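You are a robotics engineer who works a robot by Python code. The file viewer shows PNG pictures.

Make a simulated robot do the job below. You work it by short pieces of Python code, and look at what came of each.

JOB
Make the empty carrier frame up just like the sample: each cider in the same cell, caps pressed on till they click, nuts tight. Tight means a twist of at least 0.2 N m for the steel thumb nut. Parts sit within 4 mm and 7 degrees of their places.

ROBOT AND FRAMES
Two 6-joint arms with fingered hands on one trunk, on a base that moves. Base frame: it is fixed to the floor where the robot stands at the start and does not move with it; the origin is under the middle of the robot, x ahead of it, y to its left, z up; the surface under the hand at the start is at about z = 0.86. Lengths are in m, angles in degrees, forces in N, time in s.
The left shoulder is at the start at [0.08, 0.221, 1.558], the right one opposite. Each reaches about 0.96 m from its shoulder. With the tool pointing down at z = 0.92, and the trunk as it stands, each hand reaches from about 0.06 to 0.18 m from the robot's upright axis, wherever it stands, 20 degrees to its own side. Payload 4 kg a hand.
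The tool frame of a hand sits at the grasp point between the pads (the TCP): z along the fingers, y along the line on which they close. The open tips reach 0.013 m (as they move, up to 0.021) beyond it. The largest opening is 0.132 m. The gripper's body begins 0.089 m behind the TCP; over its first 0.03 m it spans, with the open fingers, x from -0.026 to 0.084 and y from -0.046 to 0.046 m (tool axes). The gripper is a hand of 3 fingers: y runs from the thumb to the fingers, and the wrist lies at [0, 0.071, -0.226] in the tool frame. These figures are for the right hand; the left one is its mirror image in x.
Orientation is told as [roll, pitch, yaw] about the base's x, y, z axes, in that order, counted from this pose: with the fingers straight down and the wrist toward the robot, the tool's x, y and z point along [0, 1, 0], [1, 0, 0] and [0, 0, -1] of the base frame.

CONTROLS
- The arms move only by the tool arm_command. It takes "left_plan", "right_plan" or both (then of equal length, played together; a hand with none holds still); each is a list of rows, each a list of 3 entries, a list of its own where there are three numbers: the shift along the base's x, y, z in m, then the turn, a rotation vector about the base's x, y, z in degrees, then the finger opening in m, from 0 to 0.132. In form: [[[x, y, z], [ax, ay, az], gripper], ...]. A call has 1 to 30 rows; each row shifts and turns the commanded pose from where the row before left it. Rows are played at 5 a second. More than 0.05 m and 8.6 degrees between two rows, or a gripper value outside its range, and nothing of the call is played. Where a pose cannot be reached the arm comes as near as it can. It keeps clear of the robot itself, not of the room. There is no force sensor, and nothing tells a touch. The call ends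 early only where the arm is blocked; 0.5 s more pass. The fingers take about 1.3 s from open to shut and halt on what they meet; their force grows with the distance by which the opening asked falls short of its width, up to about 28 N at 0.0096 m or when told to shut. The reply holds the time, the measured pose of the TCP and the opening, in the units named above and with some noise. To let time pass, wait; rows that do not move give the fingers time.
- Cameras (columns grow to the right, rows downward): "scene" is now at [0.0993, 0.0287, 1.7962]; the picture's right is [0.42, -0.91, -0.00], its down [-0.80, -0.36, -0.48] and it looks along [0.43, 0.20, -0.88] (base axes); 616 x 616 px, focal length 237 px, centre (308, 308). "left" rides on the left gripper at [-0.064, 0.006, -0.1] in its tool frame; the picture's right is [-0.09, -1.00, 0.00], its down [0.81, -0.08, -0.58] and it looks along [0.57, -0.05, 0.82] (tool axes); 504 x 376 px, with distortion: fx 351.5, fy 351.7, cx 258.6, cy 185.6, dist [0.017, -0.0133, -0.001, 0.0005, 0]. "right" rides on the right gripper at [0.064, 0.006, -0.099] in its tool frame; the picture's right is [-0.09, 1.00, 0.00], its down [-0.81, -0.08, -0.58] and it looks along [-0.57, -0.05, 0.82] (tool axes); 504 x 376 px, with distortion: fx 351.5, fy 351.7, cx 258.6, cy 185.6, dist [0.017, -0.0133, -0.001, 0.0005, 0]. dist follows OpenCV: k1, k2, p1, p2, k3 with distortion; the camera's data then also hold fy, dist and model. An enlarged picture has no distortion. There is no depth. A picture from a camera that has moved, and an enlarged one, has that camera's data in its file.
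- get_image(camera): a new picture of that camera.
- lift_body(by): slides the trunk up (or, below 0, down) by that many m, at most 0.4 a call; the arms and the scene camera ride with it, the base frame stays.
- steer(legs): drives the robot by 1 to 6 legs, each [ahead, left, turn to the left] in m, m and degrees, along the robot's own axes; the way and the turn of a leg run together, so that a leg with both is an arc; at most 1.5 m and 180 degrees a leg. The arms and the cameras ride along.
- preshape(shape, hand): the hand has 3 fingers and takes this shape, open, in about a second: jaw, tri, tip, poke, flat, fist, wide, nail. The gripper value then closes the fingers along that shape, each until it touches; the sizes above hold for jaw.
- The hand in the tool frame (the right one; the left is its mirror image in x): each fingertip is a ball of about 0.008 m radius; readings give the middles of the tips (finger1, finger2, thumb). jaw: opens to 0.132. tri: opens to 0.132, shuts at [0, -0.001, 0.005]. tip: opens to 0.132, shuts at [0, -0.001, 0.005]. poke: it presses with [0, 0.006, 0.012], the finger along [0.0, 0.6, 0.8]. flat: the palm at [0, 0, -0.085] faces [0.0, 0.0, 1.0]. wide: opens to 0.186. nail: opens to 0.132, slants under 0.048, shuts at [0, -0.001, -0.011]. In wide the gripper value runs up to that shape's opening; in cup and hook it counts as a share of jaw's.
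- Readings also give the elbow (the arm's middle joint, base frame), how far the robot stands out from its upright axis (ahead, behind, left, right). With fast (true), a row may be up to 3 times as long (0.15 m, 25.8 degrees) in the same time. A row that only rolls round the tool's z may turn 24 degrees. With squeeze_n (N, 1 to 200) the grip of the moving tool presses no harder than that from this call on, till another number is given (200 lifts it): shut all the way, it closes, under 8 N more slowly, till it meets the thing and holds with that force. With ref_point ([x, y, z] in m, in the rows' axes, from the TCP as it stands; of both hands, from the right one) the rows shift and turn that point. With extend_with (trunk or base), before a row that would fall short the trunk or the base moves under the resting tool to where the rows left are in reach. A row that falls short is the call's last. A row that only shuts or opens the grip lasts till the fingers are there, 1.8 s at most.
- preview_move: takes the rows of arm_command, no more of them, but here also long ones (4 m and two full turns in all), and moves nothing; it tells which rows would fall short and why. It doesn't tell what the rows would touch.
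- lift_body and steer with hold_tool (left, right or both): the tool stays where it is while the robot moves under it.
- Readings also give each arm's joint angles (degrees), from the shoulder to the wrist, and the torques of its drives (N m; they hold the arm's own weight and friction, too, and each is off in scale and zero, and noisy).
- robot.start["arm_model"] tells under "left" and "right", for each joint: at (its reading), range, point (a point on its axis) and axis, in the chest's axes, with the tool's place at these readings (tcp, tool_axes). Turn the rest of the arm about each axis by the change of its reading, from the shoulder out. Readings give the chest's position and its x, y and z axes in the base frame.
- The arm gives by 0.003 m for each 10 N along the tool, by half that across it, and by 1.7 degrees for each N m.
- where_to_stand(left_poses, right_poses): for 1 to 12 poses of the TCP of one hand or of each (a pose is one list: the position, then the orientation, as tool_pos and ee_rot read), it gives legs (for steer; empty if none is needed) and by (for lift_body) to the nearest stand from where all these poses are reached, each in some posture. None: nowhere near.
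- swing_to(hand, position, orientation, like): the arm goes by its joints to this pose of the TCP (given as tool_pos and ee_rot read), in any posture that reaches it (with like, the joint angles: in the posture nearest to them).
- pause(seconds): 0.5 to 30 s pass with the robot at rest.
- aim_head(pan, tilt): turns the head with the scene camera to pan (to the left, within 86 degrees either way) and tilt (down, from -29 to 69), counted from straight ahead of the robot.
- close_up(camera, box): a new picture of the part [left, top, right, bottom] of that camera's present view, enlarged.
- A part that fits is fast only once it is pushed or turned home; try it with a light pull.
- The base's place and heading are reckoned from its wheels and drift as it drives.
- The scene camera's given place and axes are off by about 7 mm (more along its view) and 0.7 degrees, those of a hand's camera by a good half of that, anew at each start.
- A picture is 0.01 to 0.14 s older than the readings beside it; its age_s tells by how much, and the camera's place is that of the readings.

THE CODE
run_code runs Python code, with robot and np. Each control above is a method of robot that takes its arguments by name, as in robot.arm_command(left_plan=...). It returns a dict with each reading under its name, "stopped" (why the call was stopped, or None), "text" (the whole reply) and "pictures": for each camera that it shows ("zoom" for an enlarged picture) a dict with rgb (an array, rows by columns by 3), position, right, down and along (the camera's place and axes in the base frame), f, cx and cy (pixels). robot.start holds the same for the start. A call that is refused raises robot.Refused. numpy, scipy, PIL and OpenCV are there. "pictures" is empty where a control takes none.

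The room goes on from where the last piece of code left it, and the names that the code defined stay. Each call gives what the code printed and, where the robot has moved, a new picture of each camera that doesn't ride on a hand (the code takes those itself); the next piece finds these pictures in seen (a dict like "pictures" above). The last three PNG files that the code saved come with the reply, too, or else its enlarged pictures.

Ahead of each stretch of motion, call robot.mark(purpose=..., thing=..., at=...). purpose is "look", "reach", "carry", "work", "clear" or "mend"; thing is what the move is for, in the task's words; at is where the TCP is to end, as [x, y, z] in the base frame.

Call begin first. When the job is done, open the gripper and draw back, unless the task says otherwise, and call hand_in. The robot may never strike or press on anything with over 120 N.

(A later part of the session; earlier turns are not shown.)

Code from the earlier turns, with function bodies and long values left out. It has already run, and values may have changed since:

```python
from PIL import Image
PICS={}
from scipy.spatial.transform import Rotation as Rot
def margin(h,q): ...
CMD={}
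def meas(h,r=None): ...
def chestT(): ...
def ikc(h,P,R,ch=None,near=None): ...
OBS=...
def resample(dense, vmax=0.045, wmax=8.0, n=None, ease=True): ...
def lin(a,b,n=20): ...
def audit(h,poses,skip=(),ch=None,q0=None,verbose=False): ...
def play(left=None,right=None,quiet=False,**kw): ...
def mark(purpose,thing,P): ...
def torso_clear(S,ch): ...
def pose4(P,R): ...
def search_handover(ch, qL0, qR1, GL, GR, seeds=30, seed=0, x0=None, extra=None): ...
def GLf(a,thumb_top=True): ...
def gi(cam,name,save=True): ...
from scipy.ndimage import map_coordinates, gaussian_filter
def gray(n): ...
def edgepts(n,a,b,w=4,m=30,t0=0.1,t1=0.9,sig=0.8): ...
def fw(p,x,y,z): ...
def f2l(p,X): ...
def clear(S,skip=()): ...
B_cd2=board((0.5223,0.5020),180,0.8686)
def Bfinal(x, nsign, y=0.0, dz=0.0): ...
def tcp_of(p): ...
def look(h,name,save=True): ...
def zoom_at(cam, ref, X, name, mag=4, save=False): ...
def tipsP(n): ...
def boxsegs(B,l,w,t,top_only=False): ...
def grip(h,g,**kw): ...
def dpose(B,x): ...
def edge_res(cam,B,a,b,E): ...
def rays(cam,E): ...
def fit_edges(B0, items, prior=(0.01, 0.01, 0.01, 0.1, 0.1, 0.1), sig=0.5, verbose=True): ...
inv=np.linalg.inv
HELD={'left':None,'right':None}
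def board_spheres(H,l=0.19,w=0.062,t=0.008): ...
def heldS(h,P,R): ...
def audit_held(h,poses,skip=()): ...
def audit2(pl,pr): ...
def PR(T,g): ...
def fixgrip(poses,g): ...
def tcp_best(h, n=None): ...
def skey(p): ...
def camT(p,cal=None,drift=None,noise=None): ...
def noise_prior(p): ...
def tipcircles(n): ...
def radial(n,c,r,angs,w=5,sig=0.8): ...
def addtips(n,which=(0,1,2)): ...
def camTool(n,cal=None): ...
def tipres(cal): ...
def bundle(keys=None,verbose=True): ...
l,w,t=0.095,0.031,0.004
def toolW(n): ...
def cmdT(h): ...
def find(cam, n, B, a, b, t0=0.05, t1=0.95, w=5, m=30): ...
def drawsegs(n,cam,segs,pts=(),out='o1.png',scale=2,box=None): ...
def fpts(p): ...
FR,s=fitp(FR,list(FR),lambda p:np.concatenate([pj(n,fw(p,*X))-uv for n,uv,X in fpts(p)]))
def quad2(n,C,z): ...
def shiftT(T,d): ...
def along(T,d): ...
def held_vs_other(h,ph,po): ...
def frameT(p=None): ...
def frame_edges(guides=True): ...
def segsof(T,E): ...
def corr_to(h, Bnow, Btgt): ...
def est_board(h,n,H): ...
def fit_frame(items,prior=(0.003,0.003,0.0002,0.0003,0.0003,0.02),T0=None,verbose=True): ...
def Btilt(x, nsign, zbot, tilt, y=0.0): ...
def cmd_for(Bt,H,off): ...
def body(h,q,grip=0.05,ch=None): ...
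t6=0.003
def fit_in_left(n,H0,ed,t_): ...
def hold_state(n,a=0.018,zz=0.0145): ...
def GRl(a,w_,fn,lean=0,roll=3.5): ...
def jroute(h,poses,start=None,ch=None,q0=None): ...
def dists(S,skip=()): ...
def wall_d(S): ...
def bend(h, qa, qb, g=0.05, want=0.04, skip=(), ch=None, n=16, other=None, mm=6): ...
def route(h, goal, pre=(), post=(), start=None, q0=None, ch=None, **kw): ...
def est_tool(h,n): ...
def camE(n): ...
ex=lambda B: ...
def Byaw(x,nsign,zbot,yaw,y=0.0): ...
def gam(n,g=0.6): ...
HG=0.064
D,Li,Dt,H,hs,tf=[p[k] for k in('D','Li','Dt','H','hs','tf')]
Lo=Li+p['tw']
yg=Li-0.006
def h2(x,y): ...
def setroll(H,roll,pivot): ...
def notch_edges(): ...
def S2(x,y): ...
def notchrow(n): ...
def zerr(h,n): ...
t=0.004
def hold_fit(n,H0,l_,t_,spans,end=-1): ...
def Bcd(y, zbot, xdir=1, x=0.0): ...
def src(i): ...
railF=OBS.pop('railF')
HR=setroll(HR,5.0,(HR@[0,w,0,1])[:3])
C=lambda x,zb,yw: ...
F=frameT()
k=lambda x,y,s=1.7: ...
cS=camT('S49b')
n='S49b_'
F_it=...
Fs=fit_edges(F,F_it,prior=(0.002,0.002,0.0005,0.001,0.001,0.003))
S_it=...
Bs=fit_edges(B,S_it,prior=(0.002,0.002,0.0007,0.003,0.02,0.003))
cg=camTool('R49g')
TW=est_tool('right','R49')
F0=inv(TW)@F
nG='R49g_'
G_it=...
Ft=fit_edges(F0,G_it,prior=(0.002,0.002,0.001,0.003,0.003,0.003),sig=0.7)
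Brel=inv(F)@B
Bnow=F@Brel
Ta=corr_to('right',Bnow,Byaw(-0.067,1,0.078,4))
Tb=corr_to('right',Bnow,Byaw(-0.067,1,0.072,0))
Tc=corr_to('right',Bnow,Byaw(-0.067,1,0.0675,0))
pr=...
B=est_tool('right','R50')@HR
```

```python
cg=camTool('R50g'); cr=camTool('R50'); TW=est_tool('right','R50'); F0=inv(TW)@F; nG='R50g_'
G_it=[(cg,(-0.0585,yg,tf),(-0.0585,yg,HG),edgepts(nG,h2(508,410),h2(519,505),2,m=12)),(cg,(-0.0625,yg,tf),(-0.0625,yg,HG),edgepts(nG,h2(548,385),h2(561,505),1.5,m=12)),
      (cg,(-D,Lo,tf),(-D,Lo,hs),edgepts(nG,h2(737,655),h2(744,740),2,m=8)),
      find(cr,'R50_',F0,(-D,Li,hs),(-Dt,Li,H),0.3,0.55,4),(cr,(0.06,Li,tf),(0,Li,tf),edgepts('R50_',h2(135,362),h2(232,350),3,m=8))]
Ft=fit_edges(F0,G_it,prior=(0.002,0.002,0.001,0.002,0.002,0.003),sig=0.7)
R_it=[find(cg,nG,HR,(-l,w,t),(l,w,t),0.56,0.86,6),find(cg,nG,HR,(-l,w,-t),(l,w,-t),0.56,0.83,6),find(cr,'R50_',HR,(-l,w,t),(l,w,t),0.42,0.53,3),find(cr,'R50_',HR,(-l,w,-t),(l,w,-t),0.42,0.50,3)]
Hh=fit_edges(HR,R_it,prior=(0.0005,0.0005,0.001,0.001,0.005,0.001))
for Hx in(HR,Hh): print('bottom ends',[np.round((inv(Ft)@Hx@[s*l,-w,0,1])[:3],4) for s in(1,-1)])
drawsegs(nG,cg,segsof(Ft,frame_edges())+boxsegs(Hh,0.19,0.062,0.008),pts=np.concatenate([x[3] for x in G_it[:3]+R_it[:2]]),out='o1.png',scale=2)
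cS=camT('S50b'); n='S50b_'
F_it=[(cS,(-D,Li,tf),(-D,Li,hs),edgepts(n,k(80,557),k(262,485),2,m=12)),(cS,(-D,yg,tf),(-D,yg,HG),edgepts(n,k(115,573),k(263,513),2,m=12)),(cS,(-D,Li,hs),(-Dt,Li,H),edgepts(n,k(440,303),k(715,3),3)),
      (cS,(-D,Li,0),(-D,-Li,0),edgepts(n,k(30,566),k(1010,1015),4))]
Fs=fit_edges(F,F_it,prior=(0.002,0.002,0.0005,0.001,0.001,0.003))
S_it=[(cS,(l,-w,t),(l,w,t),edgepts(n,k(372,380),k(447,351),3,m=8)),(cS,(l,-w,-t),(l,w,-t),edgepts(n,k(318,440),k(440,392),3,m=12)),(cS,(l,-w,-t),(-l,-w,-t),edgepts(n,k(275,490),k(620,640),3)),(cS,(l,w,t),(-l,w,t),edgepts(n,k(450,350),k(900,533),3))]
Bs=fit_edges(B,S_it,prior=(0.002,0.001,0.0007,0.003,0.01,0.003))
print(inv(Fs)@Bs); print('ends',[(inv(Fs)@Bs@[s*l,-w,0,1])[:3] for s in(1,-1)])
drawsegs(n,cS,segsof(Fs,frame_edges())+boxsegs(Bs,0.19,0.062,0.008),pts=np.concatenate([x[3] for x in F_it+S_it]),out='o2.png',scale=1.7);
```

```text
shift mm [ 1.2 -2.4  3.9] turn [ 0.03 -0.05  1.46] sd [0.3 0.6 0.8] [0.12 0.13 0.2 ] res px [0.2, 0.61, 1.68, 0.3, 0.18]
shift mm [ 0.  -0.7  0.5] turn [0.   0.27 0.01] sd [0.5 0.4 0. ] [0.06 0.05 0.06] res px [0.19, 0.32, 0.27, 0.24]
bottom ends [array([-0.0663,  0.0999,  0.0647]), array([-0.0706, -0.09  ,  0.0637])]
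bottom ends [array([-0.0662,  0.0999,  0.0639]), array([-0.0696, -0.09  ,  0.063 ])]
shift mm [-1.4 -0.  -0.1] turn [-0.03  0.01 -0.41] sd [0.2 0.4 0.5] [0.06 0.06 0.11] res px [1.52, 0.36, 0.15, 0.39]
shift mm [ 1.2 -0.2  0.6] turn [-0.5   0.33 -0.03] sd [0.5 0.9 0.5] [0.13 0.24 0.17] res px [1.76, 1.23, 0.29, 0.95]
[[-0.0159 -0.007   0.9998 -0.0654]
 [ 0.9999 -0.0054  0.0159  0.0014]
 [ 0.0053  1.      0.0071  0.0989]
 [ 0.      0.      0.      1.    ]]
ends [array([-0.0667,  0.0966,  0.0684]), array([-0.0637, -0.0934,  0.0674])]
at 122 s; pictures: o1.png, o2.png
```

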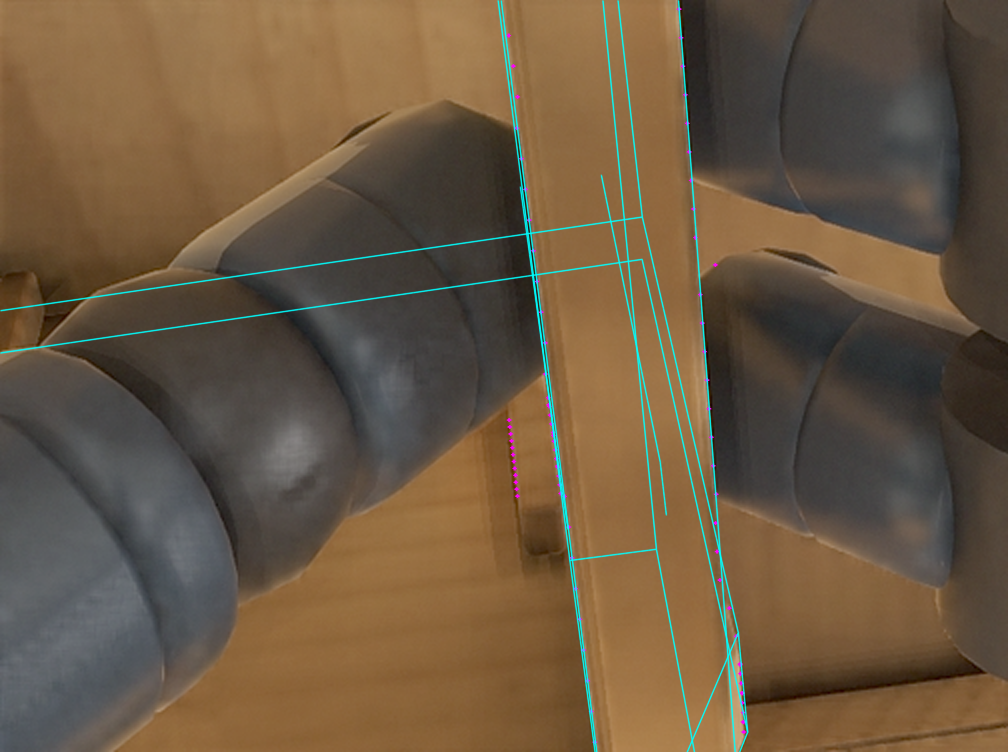

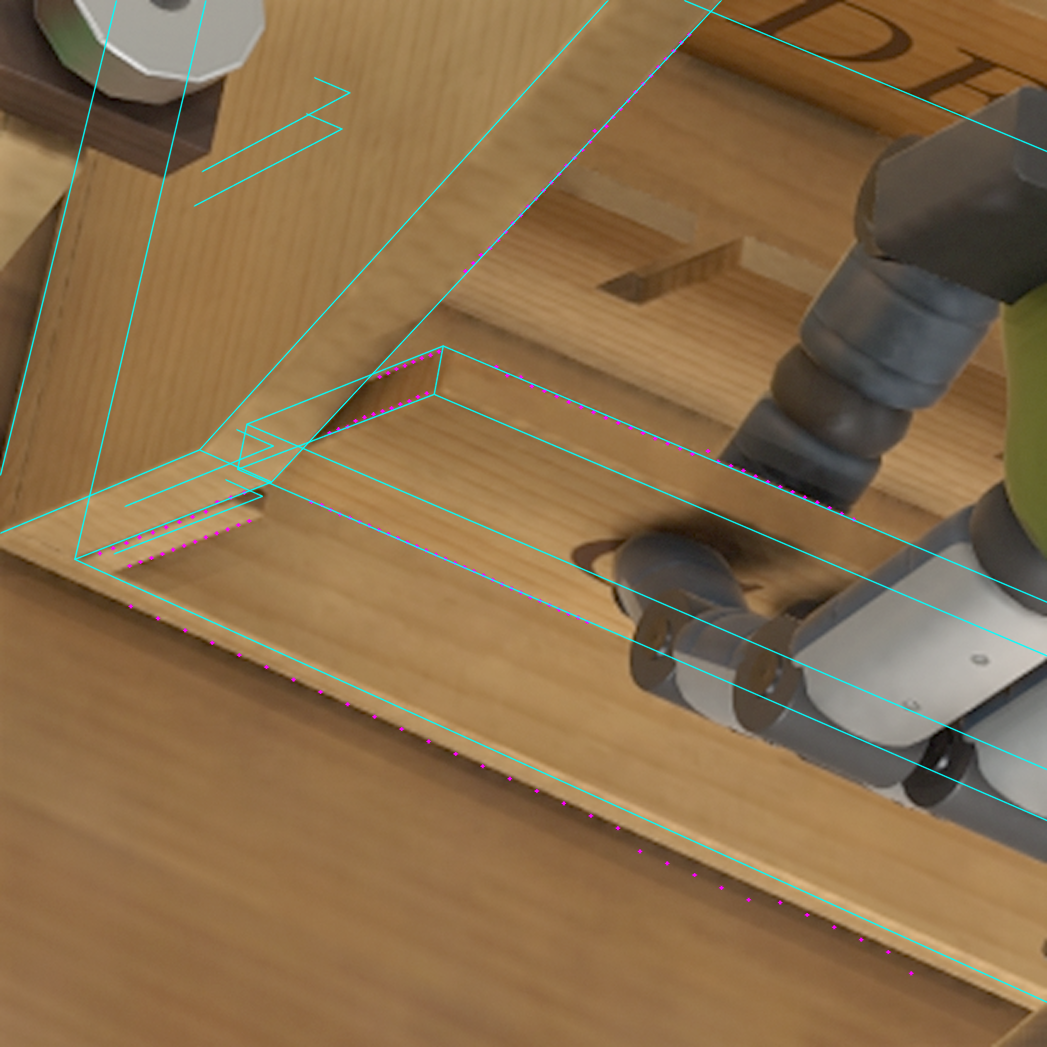

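```python
zoom_at('scene','S50',fw(FR,-0.05,0.02,0.05),'S50c',mag=7.5); gam('S50c',0.6); cC=camT('S50c')
n='S50b_'
F_it=[(cS,(-D,yg,tf),(-D,yg,HG),edgepts(n,k(115,573),k(263,513),2,m=12)),(cS,(-D,Li,hs),(-Dt,Li,H),edgepts(n,k(440,303),k(715,3),3)),
      (cS,(-D,Li,0),(-D,-Li,0),edgepts(n,k(30,562),k(1030,1012),1.5))]
Fs=fit_edges(F,F_it,prior=(0.002,0.002,0.0005,0.001,0.001,0.005))
Bs=fit_edges(est_tool('right','R50')@Hh,S_it[2:],prior=(0.0005,0.0005,0.001,0.002,0.01,0.003))
print(inv(Fs)@Bs); print('ends',[(inv(Fs)@Bs@[s*l,-w,0,1])[:3] for s in(1,-1)])
drawsegs(n,cS,segsof(Fs,frame_edges())+boxsegs(Bs,0.19,0.062,0.008),pts=np.concatenate([x[3] for x in F_it+S_it[2:]]),out='o2.png',scale=1.7);
G_it=[(cg,(-0.0585,yg,tf),(-0.0585,yg,HG),edgepts(nG,h2(508,410),h2(519,505),2,m=12)),
      find(cr,'R50_',F0,(-D,Li,hs),(-Dt,Li,H),0.3,0.55,4),(cr,(0.06,Li,tf),(0,Li,tf),edgepts('R50_',h2(135,362),h2(232,350),3,m=8)),
      (cr,(0.003,0.03,0.072),(0.003,-0.03,0.072),edgepts('R50_',h2(135,3),h2(188,224),2,m=20)),(cr,(0.003,0.03,0.072),(0.003,0.09,0.072),edgepts('R50_',h2(203,262),h2(235,350),2,m=10)),
      (cr,(0.063,0.03,tf),(0.063,0.09,tf),edgepts('R50_',h2(3,105),h2(112,325),3,m=20))]
Ft=fit_edges(F0,G_it,prior=(0.002,0.001,0.001,0.002,0.002,0.005),sig=0.7)
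print('bottom ends',[np.round((inv(Ft)@Hh@[s*l,-w,0,1])[:3],4) for s in(1,-1)])
drawsegs('R50_',cr,segsof(Ft,frame_edges())+boxsegs(Hh,0.19,0.062,0.008),pts=np.concatenate([x[3] for x in G_it[1:]]),out='o1.png',scale=2);
```

```text
shift mm [-0.7  0.5 -0. ] turn [ 0.05 -0.02 -0.05] sd [0.2 0.4 0.5] [0.07 0.06 0.1 ] res px [0.1, 0.2, 0.1]
shift mm [ 0.  -0.   0.7] turn [-0.41  0.36 -0.03] sd [0.5 0.5 0.3] [0.13 0.24 0.18] res px [0.4, 0.96]
[[-0.0147 -0.005   0.9999 -0.0654]
 [ 0.9999 -0.0041  0.0147  0.0002]
 [ 0.004   1.      0.005   0.0983]
 [ 0.      0.      0.      1.    ]]
ends [array([-0.0667,  0.0953,  0.0677]), array([-0.0639, -0.0947,  0.0669])]
shift mm [-4.4 -0.2  1.4] turn [ 2.28 -0.09 -2.13] sd [0.5 0.4 0.4] [0.44 0.14 0.29] res px [0.16, 0.29, 0.65, 2.19, 1.02, 1.02]
bottom ends [array([-0.0668,  0.0962,  0.0627]), array([-0.0582, -0.0935,  0.0692])]
at 122 s; pictures: o2.png, o1.png
```

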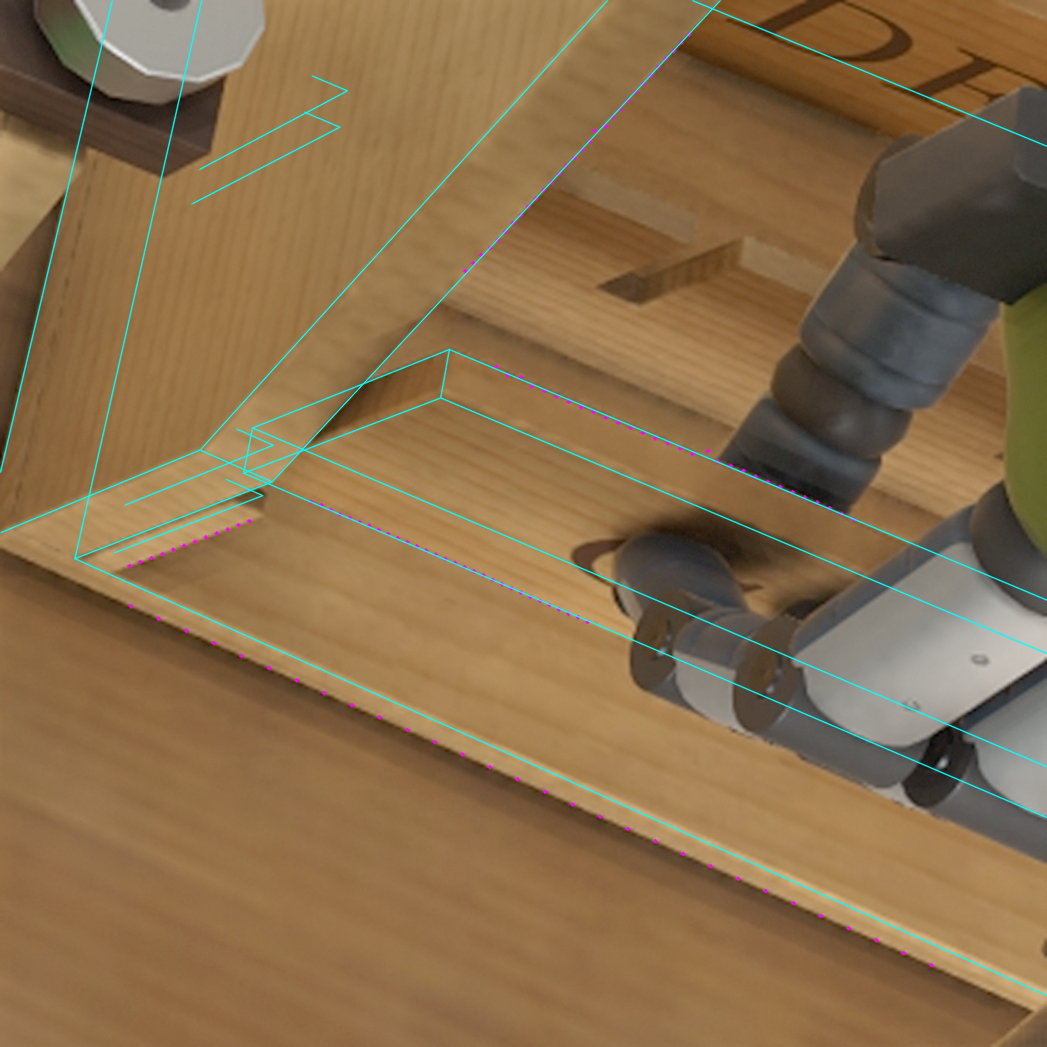

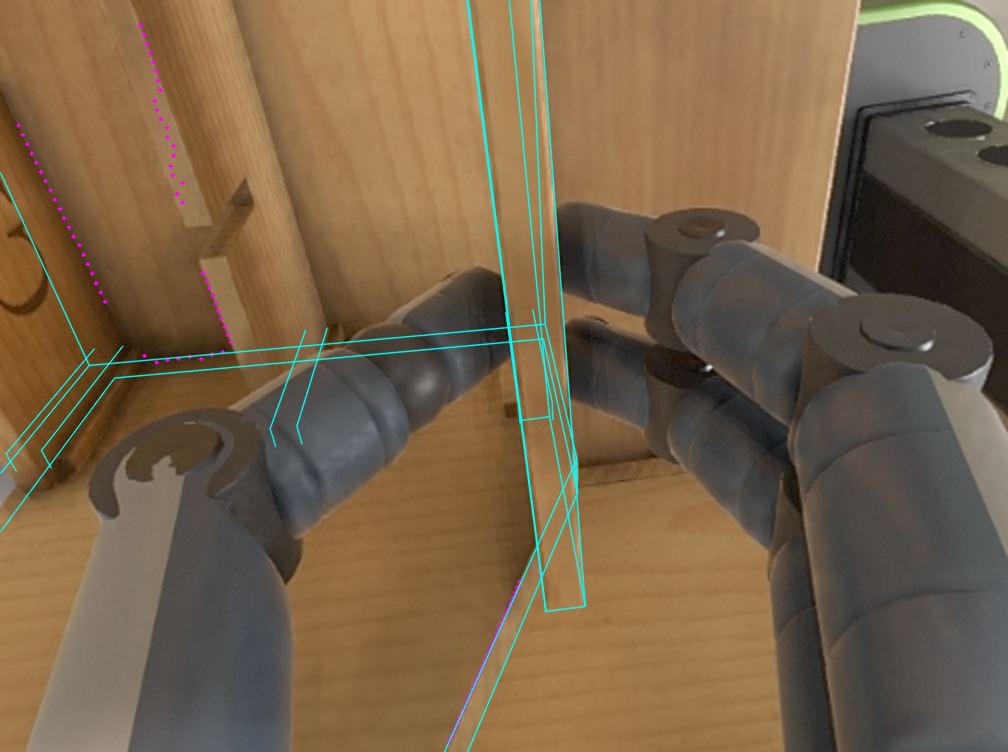

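```python
HR=Hh; mark('work','front side rail',(Bfinal(-0.067,1)@inv(HR))[:3,3])
Brel=pose4([-0.0655,0.0004,0.0985],Rot.from_euler('z',0.6,degrees=True).as_matrix()@Rot.from_euler('x',0.25,degrees=True).as_matrix()@(inv(F)@Bfinal(0,1))[:3,:3]); Bnow=F@Brel
print([(Brel@[s*l,-w,0,1])[:3] for s in(1,-1)])
e0=(meas('right')[0]+tcp_of('R50')[0])/2-CMD['right'][0]
pr=[PR(corr_to('right',Bnow,Byaw(-0.067,1,z,0)),0.0) for z in(0.067,0.065,0.0625,0.0595)]
r=play(right=pr); e=zerr('right','R51'); print(e0,e)
gi('scene','S51',False); zoom_at('scene','S51',fw(FR,-0.06,0.055,0.07),'S51b',mag=11); B=est_tool('right','R51')@HR; print(inv(F)@B)
drawsegs(gam('S51b',0.6),camT('S51b'),boxsegs(B,0.19,0.062,0.008),out='o2.png',scale=1.5)
zoom_at('right','R51',fw(FR,-0.06,0.09,0.045),'R51g',mag=3); drawsegs(gam('R51g'),camTool('R51g'),boxsegs(HR,0.19,0.062,0.008),out='o1.png',scale=1.5);
```

```text
[array([-0.0665,  0.0955,  0.0679]), array([-0.0645, -0.0945,  0.0671])]
right P [ 0.4564 -0.1495  0.9687] rpy [  0.6  -5.  177.3] err mm [2.4 0.9 0.1] rot [ 0.   0.1 -0.1] grip 0.0058 q [25.0, -11.7, 0.0, 131.1, 12.2, -86.4, 160.2] tq [-2.3, 3.42, -0.49, 8.21, -0.09, 0.25, -0.14]
R51 tcp [ 0.4561 -0.1478  0.9681] err mm [ 2.1  2.6 -0.5] rot [-0.04  0.15 -0.04]
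[0.0012 0.0009 0.0006] [ 0.0022  0.0018 -0.0002]
[[ 0.0082  0.0002  1.     -0.0676]
 [ 1.      0.0009 -0.0082  0.0012]
 [-0.0009  1.     -0.0002  0.0895]
 [ 0.      0.      0.      1.    ]]
at 123 s; pictures: scene, o2.png, o1.png
```

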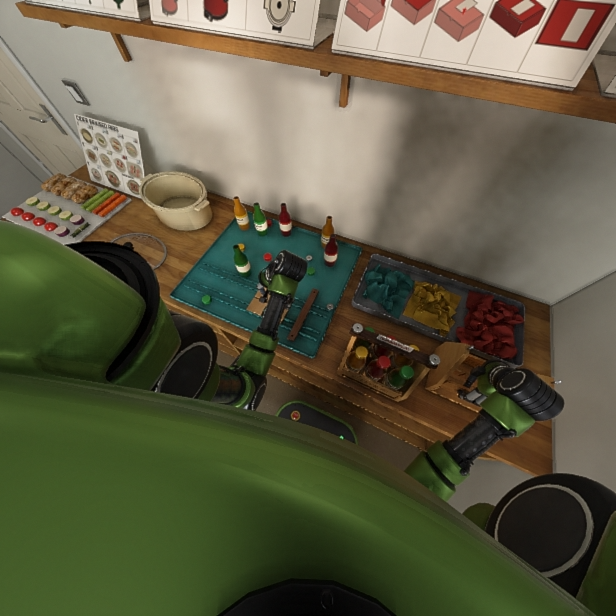

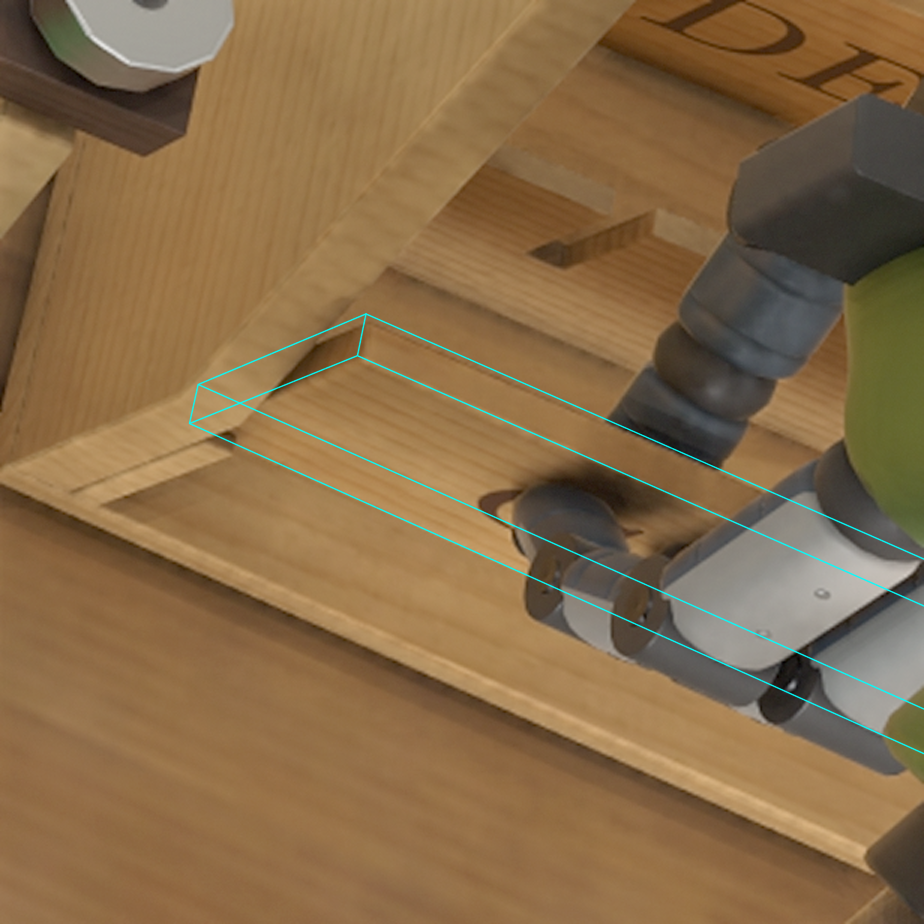

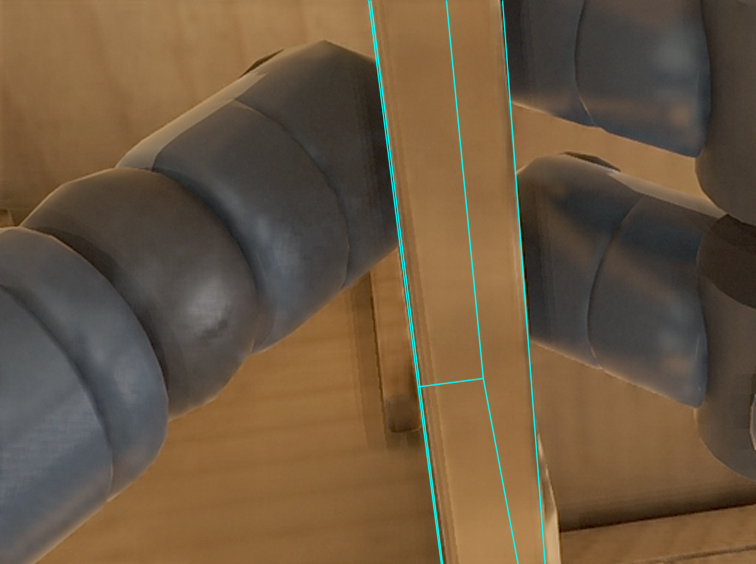

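```python
def endrow(n):
    g=gray(n)[285:325,280:287].mean(1); d=np.abs(np.diff(gaussian_filter(g,0.8))); return 285.5+d.argmax()
print([endrow(x) for x in('R49','R50','R51')])
P0,R1_,_=CMD['right']
r=play(right=[(P0+[0,-0.0003,-z],R1_,0.0) for z in(0.003,0.008)],quiet=True); e=zerr('right','R52'); print(e,endrow('R52'))
Image.fromarray(PICS[gam('R52')]['rgb']).save('o1.png')
if e[2]<0.003 and abs(endrow('R52')-305)<3:
    P0=CMD['right'][0]
    r=play(right=[(P0+[0.0,0,-z],R1_,0.0) for z in(0.007,0.018,0.029,0.037,0.041,0.0435)]); e=zerr('right','R53'); print(e,endrow('R53'))
    B=est_tool('right','R53')@HR; print(inv(F)@B)
    Image.fromarray(PICS[gam('R53')]['rgb']).save('o1.png')
    gi('scene','S53',False); zoom_at('scene','S53',fw(FR,-0.05,0.03,0.05),'S53b',mag=8); drawsegs(gam('S53b',0.6),camT('S53b'),boxsegs(Bfinal(-0.067,1),0.19,0.062,0.008),out='o2.png',scale=1.5)
```

```text
[np.float64(304.5), np.float64(303.5), np.float64(313.5)]
R52 tcp [ 0.4552 -0.1494  0.962 ] err mm [1.2 1.3 1.4] rot [-0.02  0.03 -0.14]
[0.0015 0.0012 0.0007] 304.5
right P [ 0.4565 -0.1512  0.9201] rpy [  0.7  -4.9 177.3] err mm [ 2.5 -0.6  3. ] rot [-0.1  0.  -0.1] grip 0.0058 q [25.1, -14.1, 0.0, 124.5, 12.5, -77.5, 158.1] tq [-3.65, 2.06, -0.19, 5.68, -0.25, -0.11, 0.04]
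R53 tcp [ 0.4574 -0.1495  0.9191] err mm [3.4 1.2 2. ] rot [-0.06  0.07 -0.11]
[0.003  0.0003 0.0025] 303.5
[[ 0.0086 -0.0014  1.     -0.0668]
 [ 1.      0.0019 -0.0086 -0.0006]
 [-0.0019  1.      0.0014  0.0408]
 [ 0.      0.      0.      1.    ]]
at 126 s; pictures: scene, o1.png, o2.png
```

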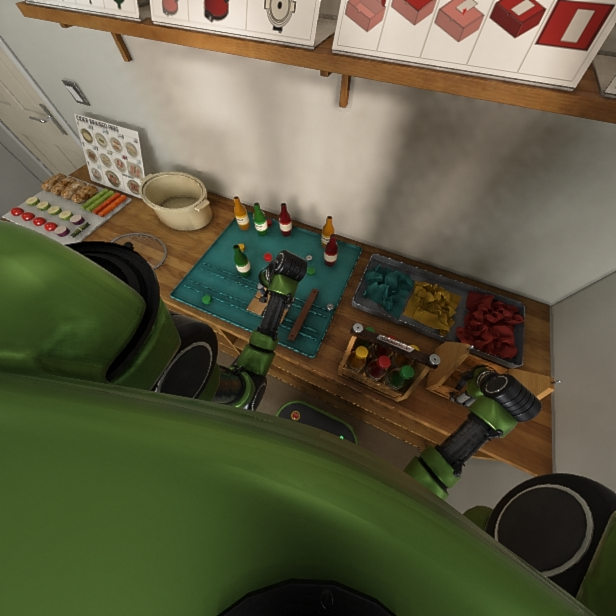

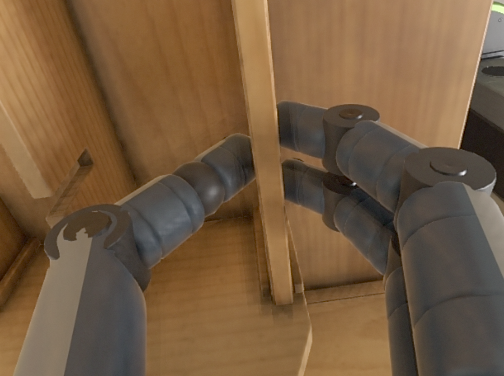

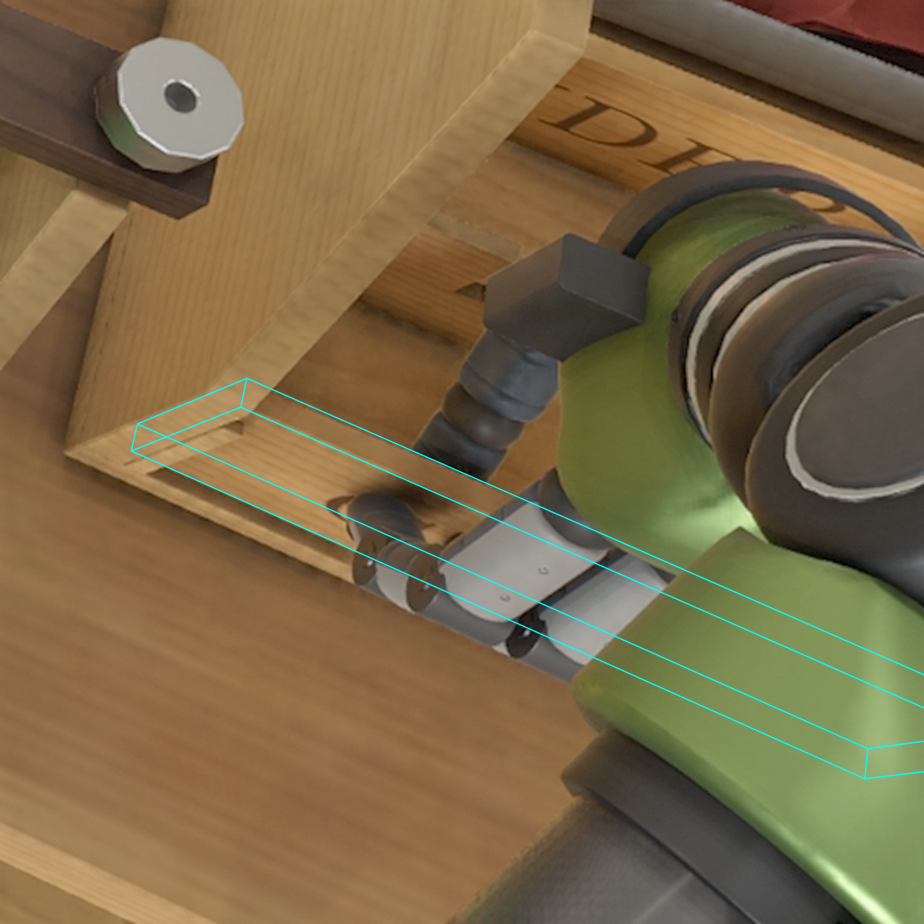

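```python
HELD['right']=None; OBS['railF']=railF; lc=0.062
c=camE('L49')
def fitcd(n,B0,c,sp=((-1,0.03,0.42),(-1,0.58,0.9),(1,0.03,0.9))):
    it=[find(c,n,B0,(-lc,s*w,t6),(lc,s*w,t6),a,b,4) for s,a,b in sp]+[find(c,n,B0,(-lc,-w,t6),(-lc,w,t6),0.1,0.9,4)]
    return fit_edges(B0,it,prior=(0.01,0.01,0.0007,0.001,0.001,0.1))
B_cd2=fitcd('L49',B_cd2,c); print(B_cd2)
GLc=GLf(0.010,False); GLc[2,3]=0.005
GRc=GRl(-0.031,0.017,False,-15,4.5)
for y in(0.033,-0.033):
  for zb in(0.13,0.08,0.01):
    T2=Bcd(y,zb,1)@GRc; q1=ikc('right',T2[:3,3],T2[:3,:3]); S=body('right',q1,0.006); print(y,zb,np.round(q1),round(margin('right',q1)),clear(S,skip=('railF','ldiv')),clear(S[:24]),round(torso_clear(S,chestT()),3))
T=B_cd2@GLc; q=ikc('left',T[:3,3]+[0,0,0.05],T[:3,:3]); T2=Bcd(-0.033,0.13,1)@GRc; q1=ikc('right',T2[:3,3],T2[:3,:3])
BH4,xh4=search_handover(chestT(),q,q1,GLc,GRc,seeds=8,extra=lambda B:300*max(0,B[2,3]-1.18))
```

```text
shift mm [ 0.1  0.3 -0.6] turn [-0.    0.    0.15] sd [0.3 0.1 0.4] [0.06 0.06 0.12] res px [0.13, 0.1, 0.13, 0.04]
[[-1.      0.0025 -0.      0.5222]
 [-0.0025 -1.     -0.      0.5017]
 [-0.     -0.      1.      0.8749]
 [ 0.      0.      0.      1.    ]]
0.033 0.13 [  15.   -4.    0.  135.  -33. -106. -115.] 9 (0.021, 'frame', 31) (0.06, 'frame', 21) 0.023
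0.033 0.08 [  15.   -8.    0.  130.  -32.  -98. -110.] 17 (0.016, 'frame', 34) (0.046, 'frame', 21) 0.015
0.033 0.01 [  15.  -12.    0.  121.  -31.  -87. -103.] 26 (0.016, 'frame', 33) (0.032, 'frame', 21) 0.009
-0.033 0.13 [  26.   -0.    0.  132.  -27. -101. -122.] 14 (0.018, 'frame', 32) (0.047, 'frame', 21) 0.034
-0.033 0.08 [  26.   -5.    0.  127.  -26.  -93. -118.] 20 (0.009, 'frame', 35) (0.031, 'frame', 21) 0.022
-0.033 0.01 [  26.   -9.    0.  118.  -26.  -82. -113.] 29 (0.007, 'frame', 35) (0.014, 'frame', 21) 0.01
293 pos [0.7362 0.4197 1.18  ] L [-0.55  0.1  -0.83] W [-0.26 -0.96  0.05] N [-0.8   0.25  0.55] aa 0.035
     [ -1.  12.   0. 124. -27. -78. -90.] 23 0.156 0.04
     [-17.  47.   0.  53.  97. -94.  48.] 21 0.045 0.181
300 pos [0.7976 0.3128 1.1652] L [-0.46  0.13 -0.88] W [-0.39 -0.92  0.07] N [-0.8   0.37  0.47] aa 0.035
     [-10.  17.   0. 111. -30. -67. -80.] 36 0.105 0.046
     [ -8.  47.   0.  52.  93. -97.  44.] 18 0.045 0.194
307 pos [0.6791 0.0481 1.1805] L [-0.34  0.42 -0.84] W [-0.89 -0.43  0.14] N [-0.3   0.8   0.52] aa 0.035
     [ -28.   20.    0.  112.   -5.  -71. -101.] 35 0.051 0.04
     [ 17.   8.   0. 121.  84. -81.  79.] 26 0.059 0.05
at 126 s; pictures: none, as the robot has not moved
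```

```python
SOLc={}
for tt in(False,True):
  for fn in(False,True):
    sg=-1 if fn else 1
    GL_=GLf(sg*0.010,tt); GL_[2,3]=0.005; GR_=GRl(-sg*0.031,0.017,fn,-sg*15,4.5)
    T=B_cd2@GL_; q=ikc('left',T[:3,3]+[0,0,0.05],T[:3,:3]); T2=Bcd(-0.033,0.13,sg)@GR_; q1=ikc('right',T2[:3,3],T2[:3,:3])
    print('thumb_top',tt,'fingers_on_N',fn,np.round(q),np.round(q1))
    if (tt,fn)==(False,False): continue
    SOLc[tt,fn]=search_handover(chestT(),q,q1,GL_,GR_,seeds=6,extra=lambda B:300*max(0,B[2,3]-1.18))
```

```text
thumb_top False fingers_on_N False [   3.   -1.    0.  113.  -42. -105. -106.] [  26.   -0.    0.  132.  -27. -101. -122.]
thumb_top False fingers_on_N True [   2.    2.    0.  109.  -42. -105. -106.] [  26.   -0.    0.  132.  -27. -101. -122.]
138 pos [0.6609 0.0231 1.1725] L [-0.82 -0.22 -0.53] W [-0.38 -0.49  0.79] N [-0.44  0.84  0.31] aa 0.038
     [-30.  22.   0. 110.  -0. -90. -53.] 25 0.045 0.044
     [   8.    9.    0.  135.    2.  -97. -100.] 12 0.07 0.04
205 pos [0.6531 0.4354 1.2214] L [-0.61 -0.42 -0.67] W [-0.24 -0.71  0.66] N [-0.75  0.56  0.34] aa 0.038
     [  18.   13.    0.  135.   12. -101.  -75.] 12 0.172 0.072
     [-39.  24.   0. 112. -13. -83. -79.] 32 0.045 0.04
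214 pos [0.6961 0.2476 1.1799] L [-0.83 -0.3  -0.46] W [-0.46 -0.08  0.88] N [-0.3   0.95 -0.07] aa 0.038
     [  6.  16.   0. 104.  47. -82. -81.] 33 0.16 0.069
     [ -39.   24.    0.  114.  -53. -103.  -86.] 12 0.045 0.04
thumb_top True fingers_on_N False [  23.    4.    0.  107.   44. -121.   87.] [  26.   -0.    0.  132.  -27. -101. -122.]
292 pos [0.6902 0.4585 1.1313] L [-0.65  0.16 -0.75] W [-0.17 -0.98 -0.06] N [-0.74  0.09  0.66] aa 0.035
     [  20.   12.    0.  119.   57. -103.   69.] 12 0.151 0.072
     [-21.  47.   0.  38. 106. -97.  37.] 18 0.045 0.174
298 pos [0.7059 0.4299 1.18  ] L [-0.35  0.02 -0.93] W [-0.12 -0.99  0.02] N [-0.93  0.12  0.35] aa 0.035
     [ 18.   5.   0. 123.  64. -82.  57.] 24 0.168 0.042
     [ -19.   47.    0.   55.   92. -102.   38.] 13 0.045 0.178
308 pos [0.6655 0.3715 0.9892] L [-0.91 -0.   -0.41] W [-0.13 -0.94  0.3 ] N [-0.38  0.33  0.86] aa 0.035
     [ 13.  10.   0. 100.  64. -99.  81.] 16 0.096 0.054
     [-15.  51.   0.  14.  98. -98.  47.] 12 0.045 0.197
thumb_top True fingers_on_N True [  22.    6.    0.  104.   43. -119.   87.] [  26.   -0.    0.  132.  -27. -101. -122.]
146 pos [0.6662 0.09   1.1692] L [-0.86 -0.15 -0.49] W [-0.27 -0.68  0.68] N [-0.43  0.72  0.54] aa 0.038
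     [-14.  18.   0. 105.  78. -70.  95.] 42 0.084 0.046
     [   3.   10.    0.  130.   11. -100.  -89.] 15 0.052 0.04
184 pos [0.6182 0.4197 1.1506] L [-0.84 -0.4  -0.37] W [-0.03 -0.65  0.76] N [-0.55  0.65  0.53] aa 0.038
     [ 30.   9.   0. 113.  97. -93. 100.] 22 0.178 0.07
     [ -39.   24.    0.  110.   -9. -101.  -72.] 14 0.045 0.04
186 pos [0.6435 0.3929 1.1799] L [-0.88 -0.21 -0.42] W [-0.19 -0.66  0.72] N [-0.43  0.72  0.54] aa 0.038
     [ 25.  18.   0. 106. 100. -99. 100.] 16 0.178 0.108
     [ -39.   24.    0.  114.  -15. -103.  -64.] 12 0.045 0.04
at 126 s; pictures: none, as the robot has not moved
```

```python
GLc=GLf(-0.0105,False); GLc[2,3]=0.005; GRc=GRl(0.032,0.017,True,15,4.5)
BH4,xh4=SOLc[False,True]
def hh(BH,GL_,GR_,gl=0.062,gr=0.03,back=0):
    TL=BH@GL_; TR=along(BH@GR_,-back); SL=body('left',ikc('left',TL[:3,3],TL[:3,:3]),gl); SR=body('right',ikc('right',TR[:3,3],TR[:3,:3]),gr)
    d=np.linalg.norm(SL[:,None,:3]-SR[None,:,:3],axis=2)-SL[:,None,3]-SR[None,:,3]; i,j=np.unravel_index(d.argmin(),d.shape); return round(d.min(),4),i,j
for b in(0.05,0.03,0.02,0.01,0): print(b,hh(BH4,GLc,GRc,back=b),hh(BH4,GLc,GRc,gr=0.006,back=b),hh(BH4,GLc,GRc,gl=0.074,gr=0.006,back=b))
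for y in(0.033,-0.033):
    T2=Bcd(y,0.01,-1)@GRc; q1=ikc('right',T2[:3,3],T2[:3,:3]); S=body('right',q1,0.006); Sf=np.array([f2l(FR,s[:3]) for s in S[24:]]); print(np.round(q1),clear(S),'gap to front rail',np.min([np.hypot(max(p[0]+0.063,0),max(p[2]-0.072,0))-r for p,r in zip(Sf,S[24:,3])]))
TRpre=along(BH4@GRc,-0.05); P0,R1_,_=CMD['right']
dr=route('right',PR(TRpre,0.03),start=(P0+[0,0,0.003],R1_,0.024),pre=[(P0+[0,0.002,0.035],R1_,0.024),(P0+[0.005,0.004,0.075],R1_,0.024)],want=0.035)
pr=resample(dr,vmax=0.04); audit('right',pr,verbose=True)
```

```text
0.05 (np.float64(0.017), np.int64(28), np.int64(25)) (np.float64(0.0187), np.int64(28), np.int64(25)) (np.float64(0.0168), np.int64(28), np.int64(25))
0.03 (np.float64(0.0077), np.int64(28), np.int64(25)) (np.float64(0.0098), np.int64(28), np.int64(25)) (np.float64(0.0095), np.int64(25), np.int64(25))
0.02 (np.float64(0.0079), np.int64(28), np.int64(25)) (np.float64(0.0074), np.int64(25), np.int64(25)) (np.float64(0.0086), np.int64(25), np.int64(25))
0.01 (np.float64(0.0071), np.int64(31), np.int64(28)) (np.float64(0.0071), np.int64(28), np.int64(28)) (np.float64(0.0081), np.int64(28), np.int64(28))
0 (np.float64(0.0073), np.int64(31), np.int64(31)) (np.float64(0.0071), np.int64(31), np.int64(31)) (np.float64(0.0072), np.int64(31), np.int64(31))
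[  15.  -12.    0.  122.  -31.  -87. -103.] (0.003, 'ldiv', 25) gap to front rail 0.006566277582646295
[  26.   -9.    0.  119.  -26.  -82. -113.] (0.004, 'railF', 27) gap to front rail 0.006637502075089598
0 [ 0.454  -0.1494  0.9398] [ 25. -13.   0. 127.  12. -81. 159.] (0.005, 'railF', 25)
1 [ 0.4574 -0.1473  0.9791] [ 24. -10.   0. 132.  12. -88. 161.] (0.026, 'frame', 21)
2 [ 0.4646 -0.1564  1.0023] [ 24.  -8.   0. 134.  12. -91. 157.] (0.03, 'frame', 21)
3 [ 0.473  -0.1702  1.0176] [ 24.  -7.   0. 135.  12. -92. 150.] (0.033, 'frame', 21)
4 [ 0.4815 -0.183   1.0329] [ 24.  -5.   0. 135.  12. -93. 143.] (0.036, 'frame', 21)
5 [ 0.4906 -0.1944  1.0484] [ 24.  -4.   0. 136.  12. -94. 135.] (0.044, 'frame', 21)
6 [ 0.4995 -0.2042  1.0628] [ 23.  -3.   0. 137.  13. -95. 128.] (0.052, 'frame', 21)
7 [ 0.5087 -0.212   1.0764] [ 23.  -2.   0. 138.  13. -95. 121.] (0.044, 'frame', 24)
8 [ 0.5179 -0.2177  1.0879] [ 22.  -1.   0. 138.  13. -96. 114.] (0.038, 'frame', 24)
9 [ 0.5272 -0.2211  1.0971] [ 22.  -1.   0. 138.  13. -96. 106.] (0.035, 'frame', 24)
10 [ 0.537  -0.2223  1.1055] [ 21.  -1.   0. 138.  13. -97.  99.] (0.037, 'frame', 24)
11 [ 0.5467 -0.2213  1.1117] [ 21.  -1.   0. 138.  13. -97.  92.] (0.042, 'frame', 25)
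12 [ 0.5565 -0.2184  1.1159] [ 20.  -1.   0. 138.  13. -97.  84.] (0.046, 'frame', 25)
13 [ 0.5666 -0.214   1.1196] [ 19.  -1.   0. 138.  12. -97.  77.] (0.052, 'frame', 38)
14 [ 0.5763 -0.2079  1.1217] [ 18.  -2.   0. 137.  12. -97.  69.] (0.045, 'frame', 38)
15 [ 0.5859 -0.2008  1.1237] [ 18.  -2.   0. 137.  12. -97.  62.] (0.039, 'frame', 38)
16 [ 0.5952 -0.1926  1.1258] [ 17.  -2.   0. 136.  12. -97.  54.] (0.036, 'frame', 38)
17 [ 0.6042 -0.1841  1.1289] [ 17.  -2.   0. 136.  11. -97.  47.] (0.035, 'frame', 38)
18 [ 0.6132 -0.1752  1.1337] [ 16.  -2.   0. 136.  11. -97.  39.] (0.034, 'frame', 38)
19 [ 0.6212 -0.1663  1.1393] [ 16.  -2.   0. 136.  11. -98.  31.] (0.036, 'frame', 38)
20 [ 0.6285 -0.1582  1.1472] [ 16.  -2.   0. 136.  10. -98.  23.] (0.039, 'frame', 38)
21 [ 0.6357 -0.1497  1.157 ] [ 16.  -1.   0. 136.  10. -98.  16.] (0.044, 'frame', 38)
22 [ 0.6419 -0.1412  1.1677] [ 16.  -0.   0. 136.  10. -98.   8.] (0.05, 'frame', 38)
23 [ 0.6469 -0.1339  1.1806] [ 16.   1.   0. 136.   9. -99.  -0.] (0.057, 'frame', 38)
24 [ 0.6507 -0.1264  1.1933] [ 16.   2.   0. 137.   9. -99.  -8.] (0.065, 'frame', 38)
25 [ 0.6531 -0.1191  1.2062] [  17.    3.    0.  137.    8. -100.  -16.] (0.074, 'frame', 38)
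26 [ 0.6542 -0.1115  1.2178] [  17.    4.    0.  138.    8. -100.  -24.] (0.086, 'frame', 38)
27 [ 0.6539 -0.1039  1.2279] [  17.    6.    0.  139.    8. -101.  -31.] (0.093, 'sample', 10)
28 [ 0.6524 -0.0949  1.2353] [  18.    7.    0.  139.    8. -101.  -39.] (0.09, 'sample', 10)
29 [ 0.6498 -0.0857  1.2403] [  18.    8.    0.  140.    7. -102.  -47.] (0.086, 'sample', 8)
30 [ 0.6459 -0.0771  1.2419] [  17.    9.    0.  140.    7. -102.  -54.] (0.083, 'sample', 8)
31 [ 0.6412 -0.0676  1.2409] [  17.    9.    0.  140.    7. -103.  -62.] (0.079, 'sample', 8)
32 [ 0.6357 -0.0578  1.237 ] [  17.   10.    0.  140.    7. -103.  -70.] (0.077, 'sample', 8)
33 [ 0.6292 -0.0486  1.2305] [  16.   10.    0.  140.    7. -103.  -77.] (0.075, 'sample', 8)
34 [ 0.622  -0.0397  1.2226] [  16.   10.    0.  140.    7. -104.  -85.] (0.074, 'sample', 8)
35 [ 0.6139 -0.0319  1.2132] [  15.   10.    0.  140.    7. -104.  -92.] (0.073, 'sample', 8)
36 [ 0.6055 -0.0252  1.2034] [  14.   10.    0.  140.    7. -104.  -99.] (0.072, 'sample', 8)
37 [ 0.6013 -0.0222  1.1985] [  14.   10.    0.  140.    7. -104. -103.] (0.072, 'sample', 8)
right 38 rows; joint margin (np.float64(6.5), 33) max dq 7.9 clear ((0.005, 'railF', 25), 0) q end [  14.   10.    0.  140.    7. -104. -103.]
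at 126 s; pictures: none, as the robot has not moved
```

```python
pr_all=pr; pr1=[(P0+[0,0,0.002],R1_,0.024),(P0+[0,0,0.003],R1_,0.024)]+fixgrip(resample([(P0+[0,0,0.003],R1_,0.024),(P0+[0,0.001,0.02],R1_,0.024)]+pr_all[:21],vmax=0.04,wmax=8.3),0.024)
audit('right',pr1)
Tg=B_cd2@GLc; Pg,Rg=Tg[:3,3].copy(),Tg[:3,:3].copy(); OFFL=np.array([0.0015,0.0025,0.001]); print(Pg)
pl=fixgrip(resample(lin(CMD['left'],(Pg-OFFL+[0,0,0.013],Rg,0.078)),n=8),0.078); audit('left',pl,skip=('table',))
pl=[tuple(CMD['left'])]*(len(pr1)-len(pl))+pl
mark('reach','cross divider',Pg)
r=play(left=pl,right=pr1); look('left','L54',False); look('right','R54')
gi('scene','S54',False); zoom_at('scene','S54',fw(FR,0.0,0.0,0.06),'S54f',mag=5.5); Image.fromarray(PICS[gam('S54f',0.7)]['rgb']).resize((924,924)).save('o2.png')
c=camTool('L54'); H0=inv(est_tool('left','L54'))@B_cd2
drawsegs('L54',c,boxsegs(H0,0.124,0.062,0.006,True),out='o1.png',scale=2);
```

```text
right 23 rows; joint margin (np.float64(8.9), 12) max dq 7.9 clear ((0.005, 'railF', 25), 0) q end [ 16.  -2.   0. 136.  10. -98.  23.]
[0.5327 0.5017 0.8799]
left 8 rows; joint margin (np.float64(8.8), 0) max dq 1.5 clear ((0.112, 'nut2', 27), 7) q end [   2.    0.    0.  104.  -41. -100. -101.]
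left P [0.5317 0.4998 0.8919] rpy [  0.1   0.2 -90. ] err mm [0.5 0.6 0. ] rot [ 0.2 -0.1 -0.1] grip 0.0771 q [2.2, -0.1, 0.0, 105.6, -40.9, -100.4, -101.6] tq [0.46, 6.63, -0.12, 6.2, -0.6, 0.02, -0.01]
right P [ 0.6295 -0.1575  1.1471] rpy [ 50.3 -62.7 -75.6] err mm [ 1.   0.7 -0.1] rot [0.2 0.2 0.1] grip 0.0262 q [15.9, -2.0, 0.0, 136.6, 10.3, -98.3, 23.4] tq [-3.01, 5.36, -0.3, 7.6, -0.12, 0.52, -0.1]
L54 tcp [0.5319 0.4999 0.8928] err mm [0.7 0.7 1. ] rot [ 0.15 -0.02 -0.21]
R54 tcp [ 0.6294 -0.1561  1.148 ] err mm [0.8 2.1 0.8] rot [0.1  0.27 0.07]
at 131 s; pictures: scene, R54.png, o2.png, o1.png
```

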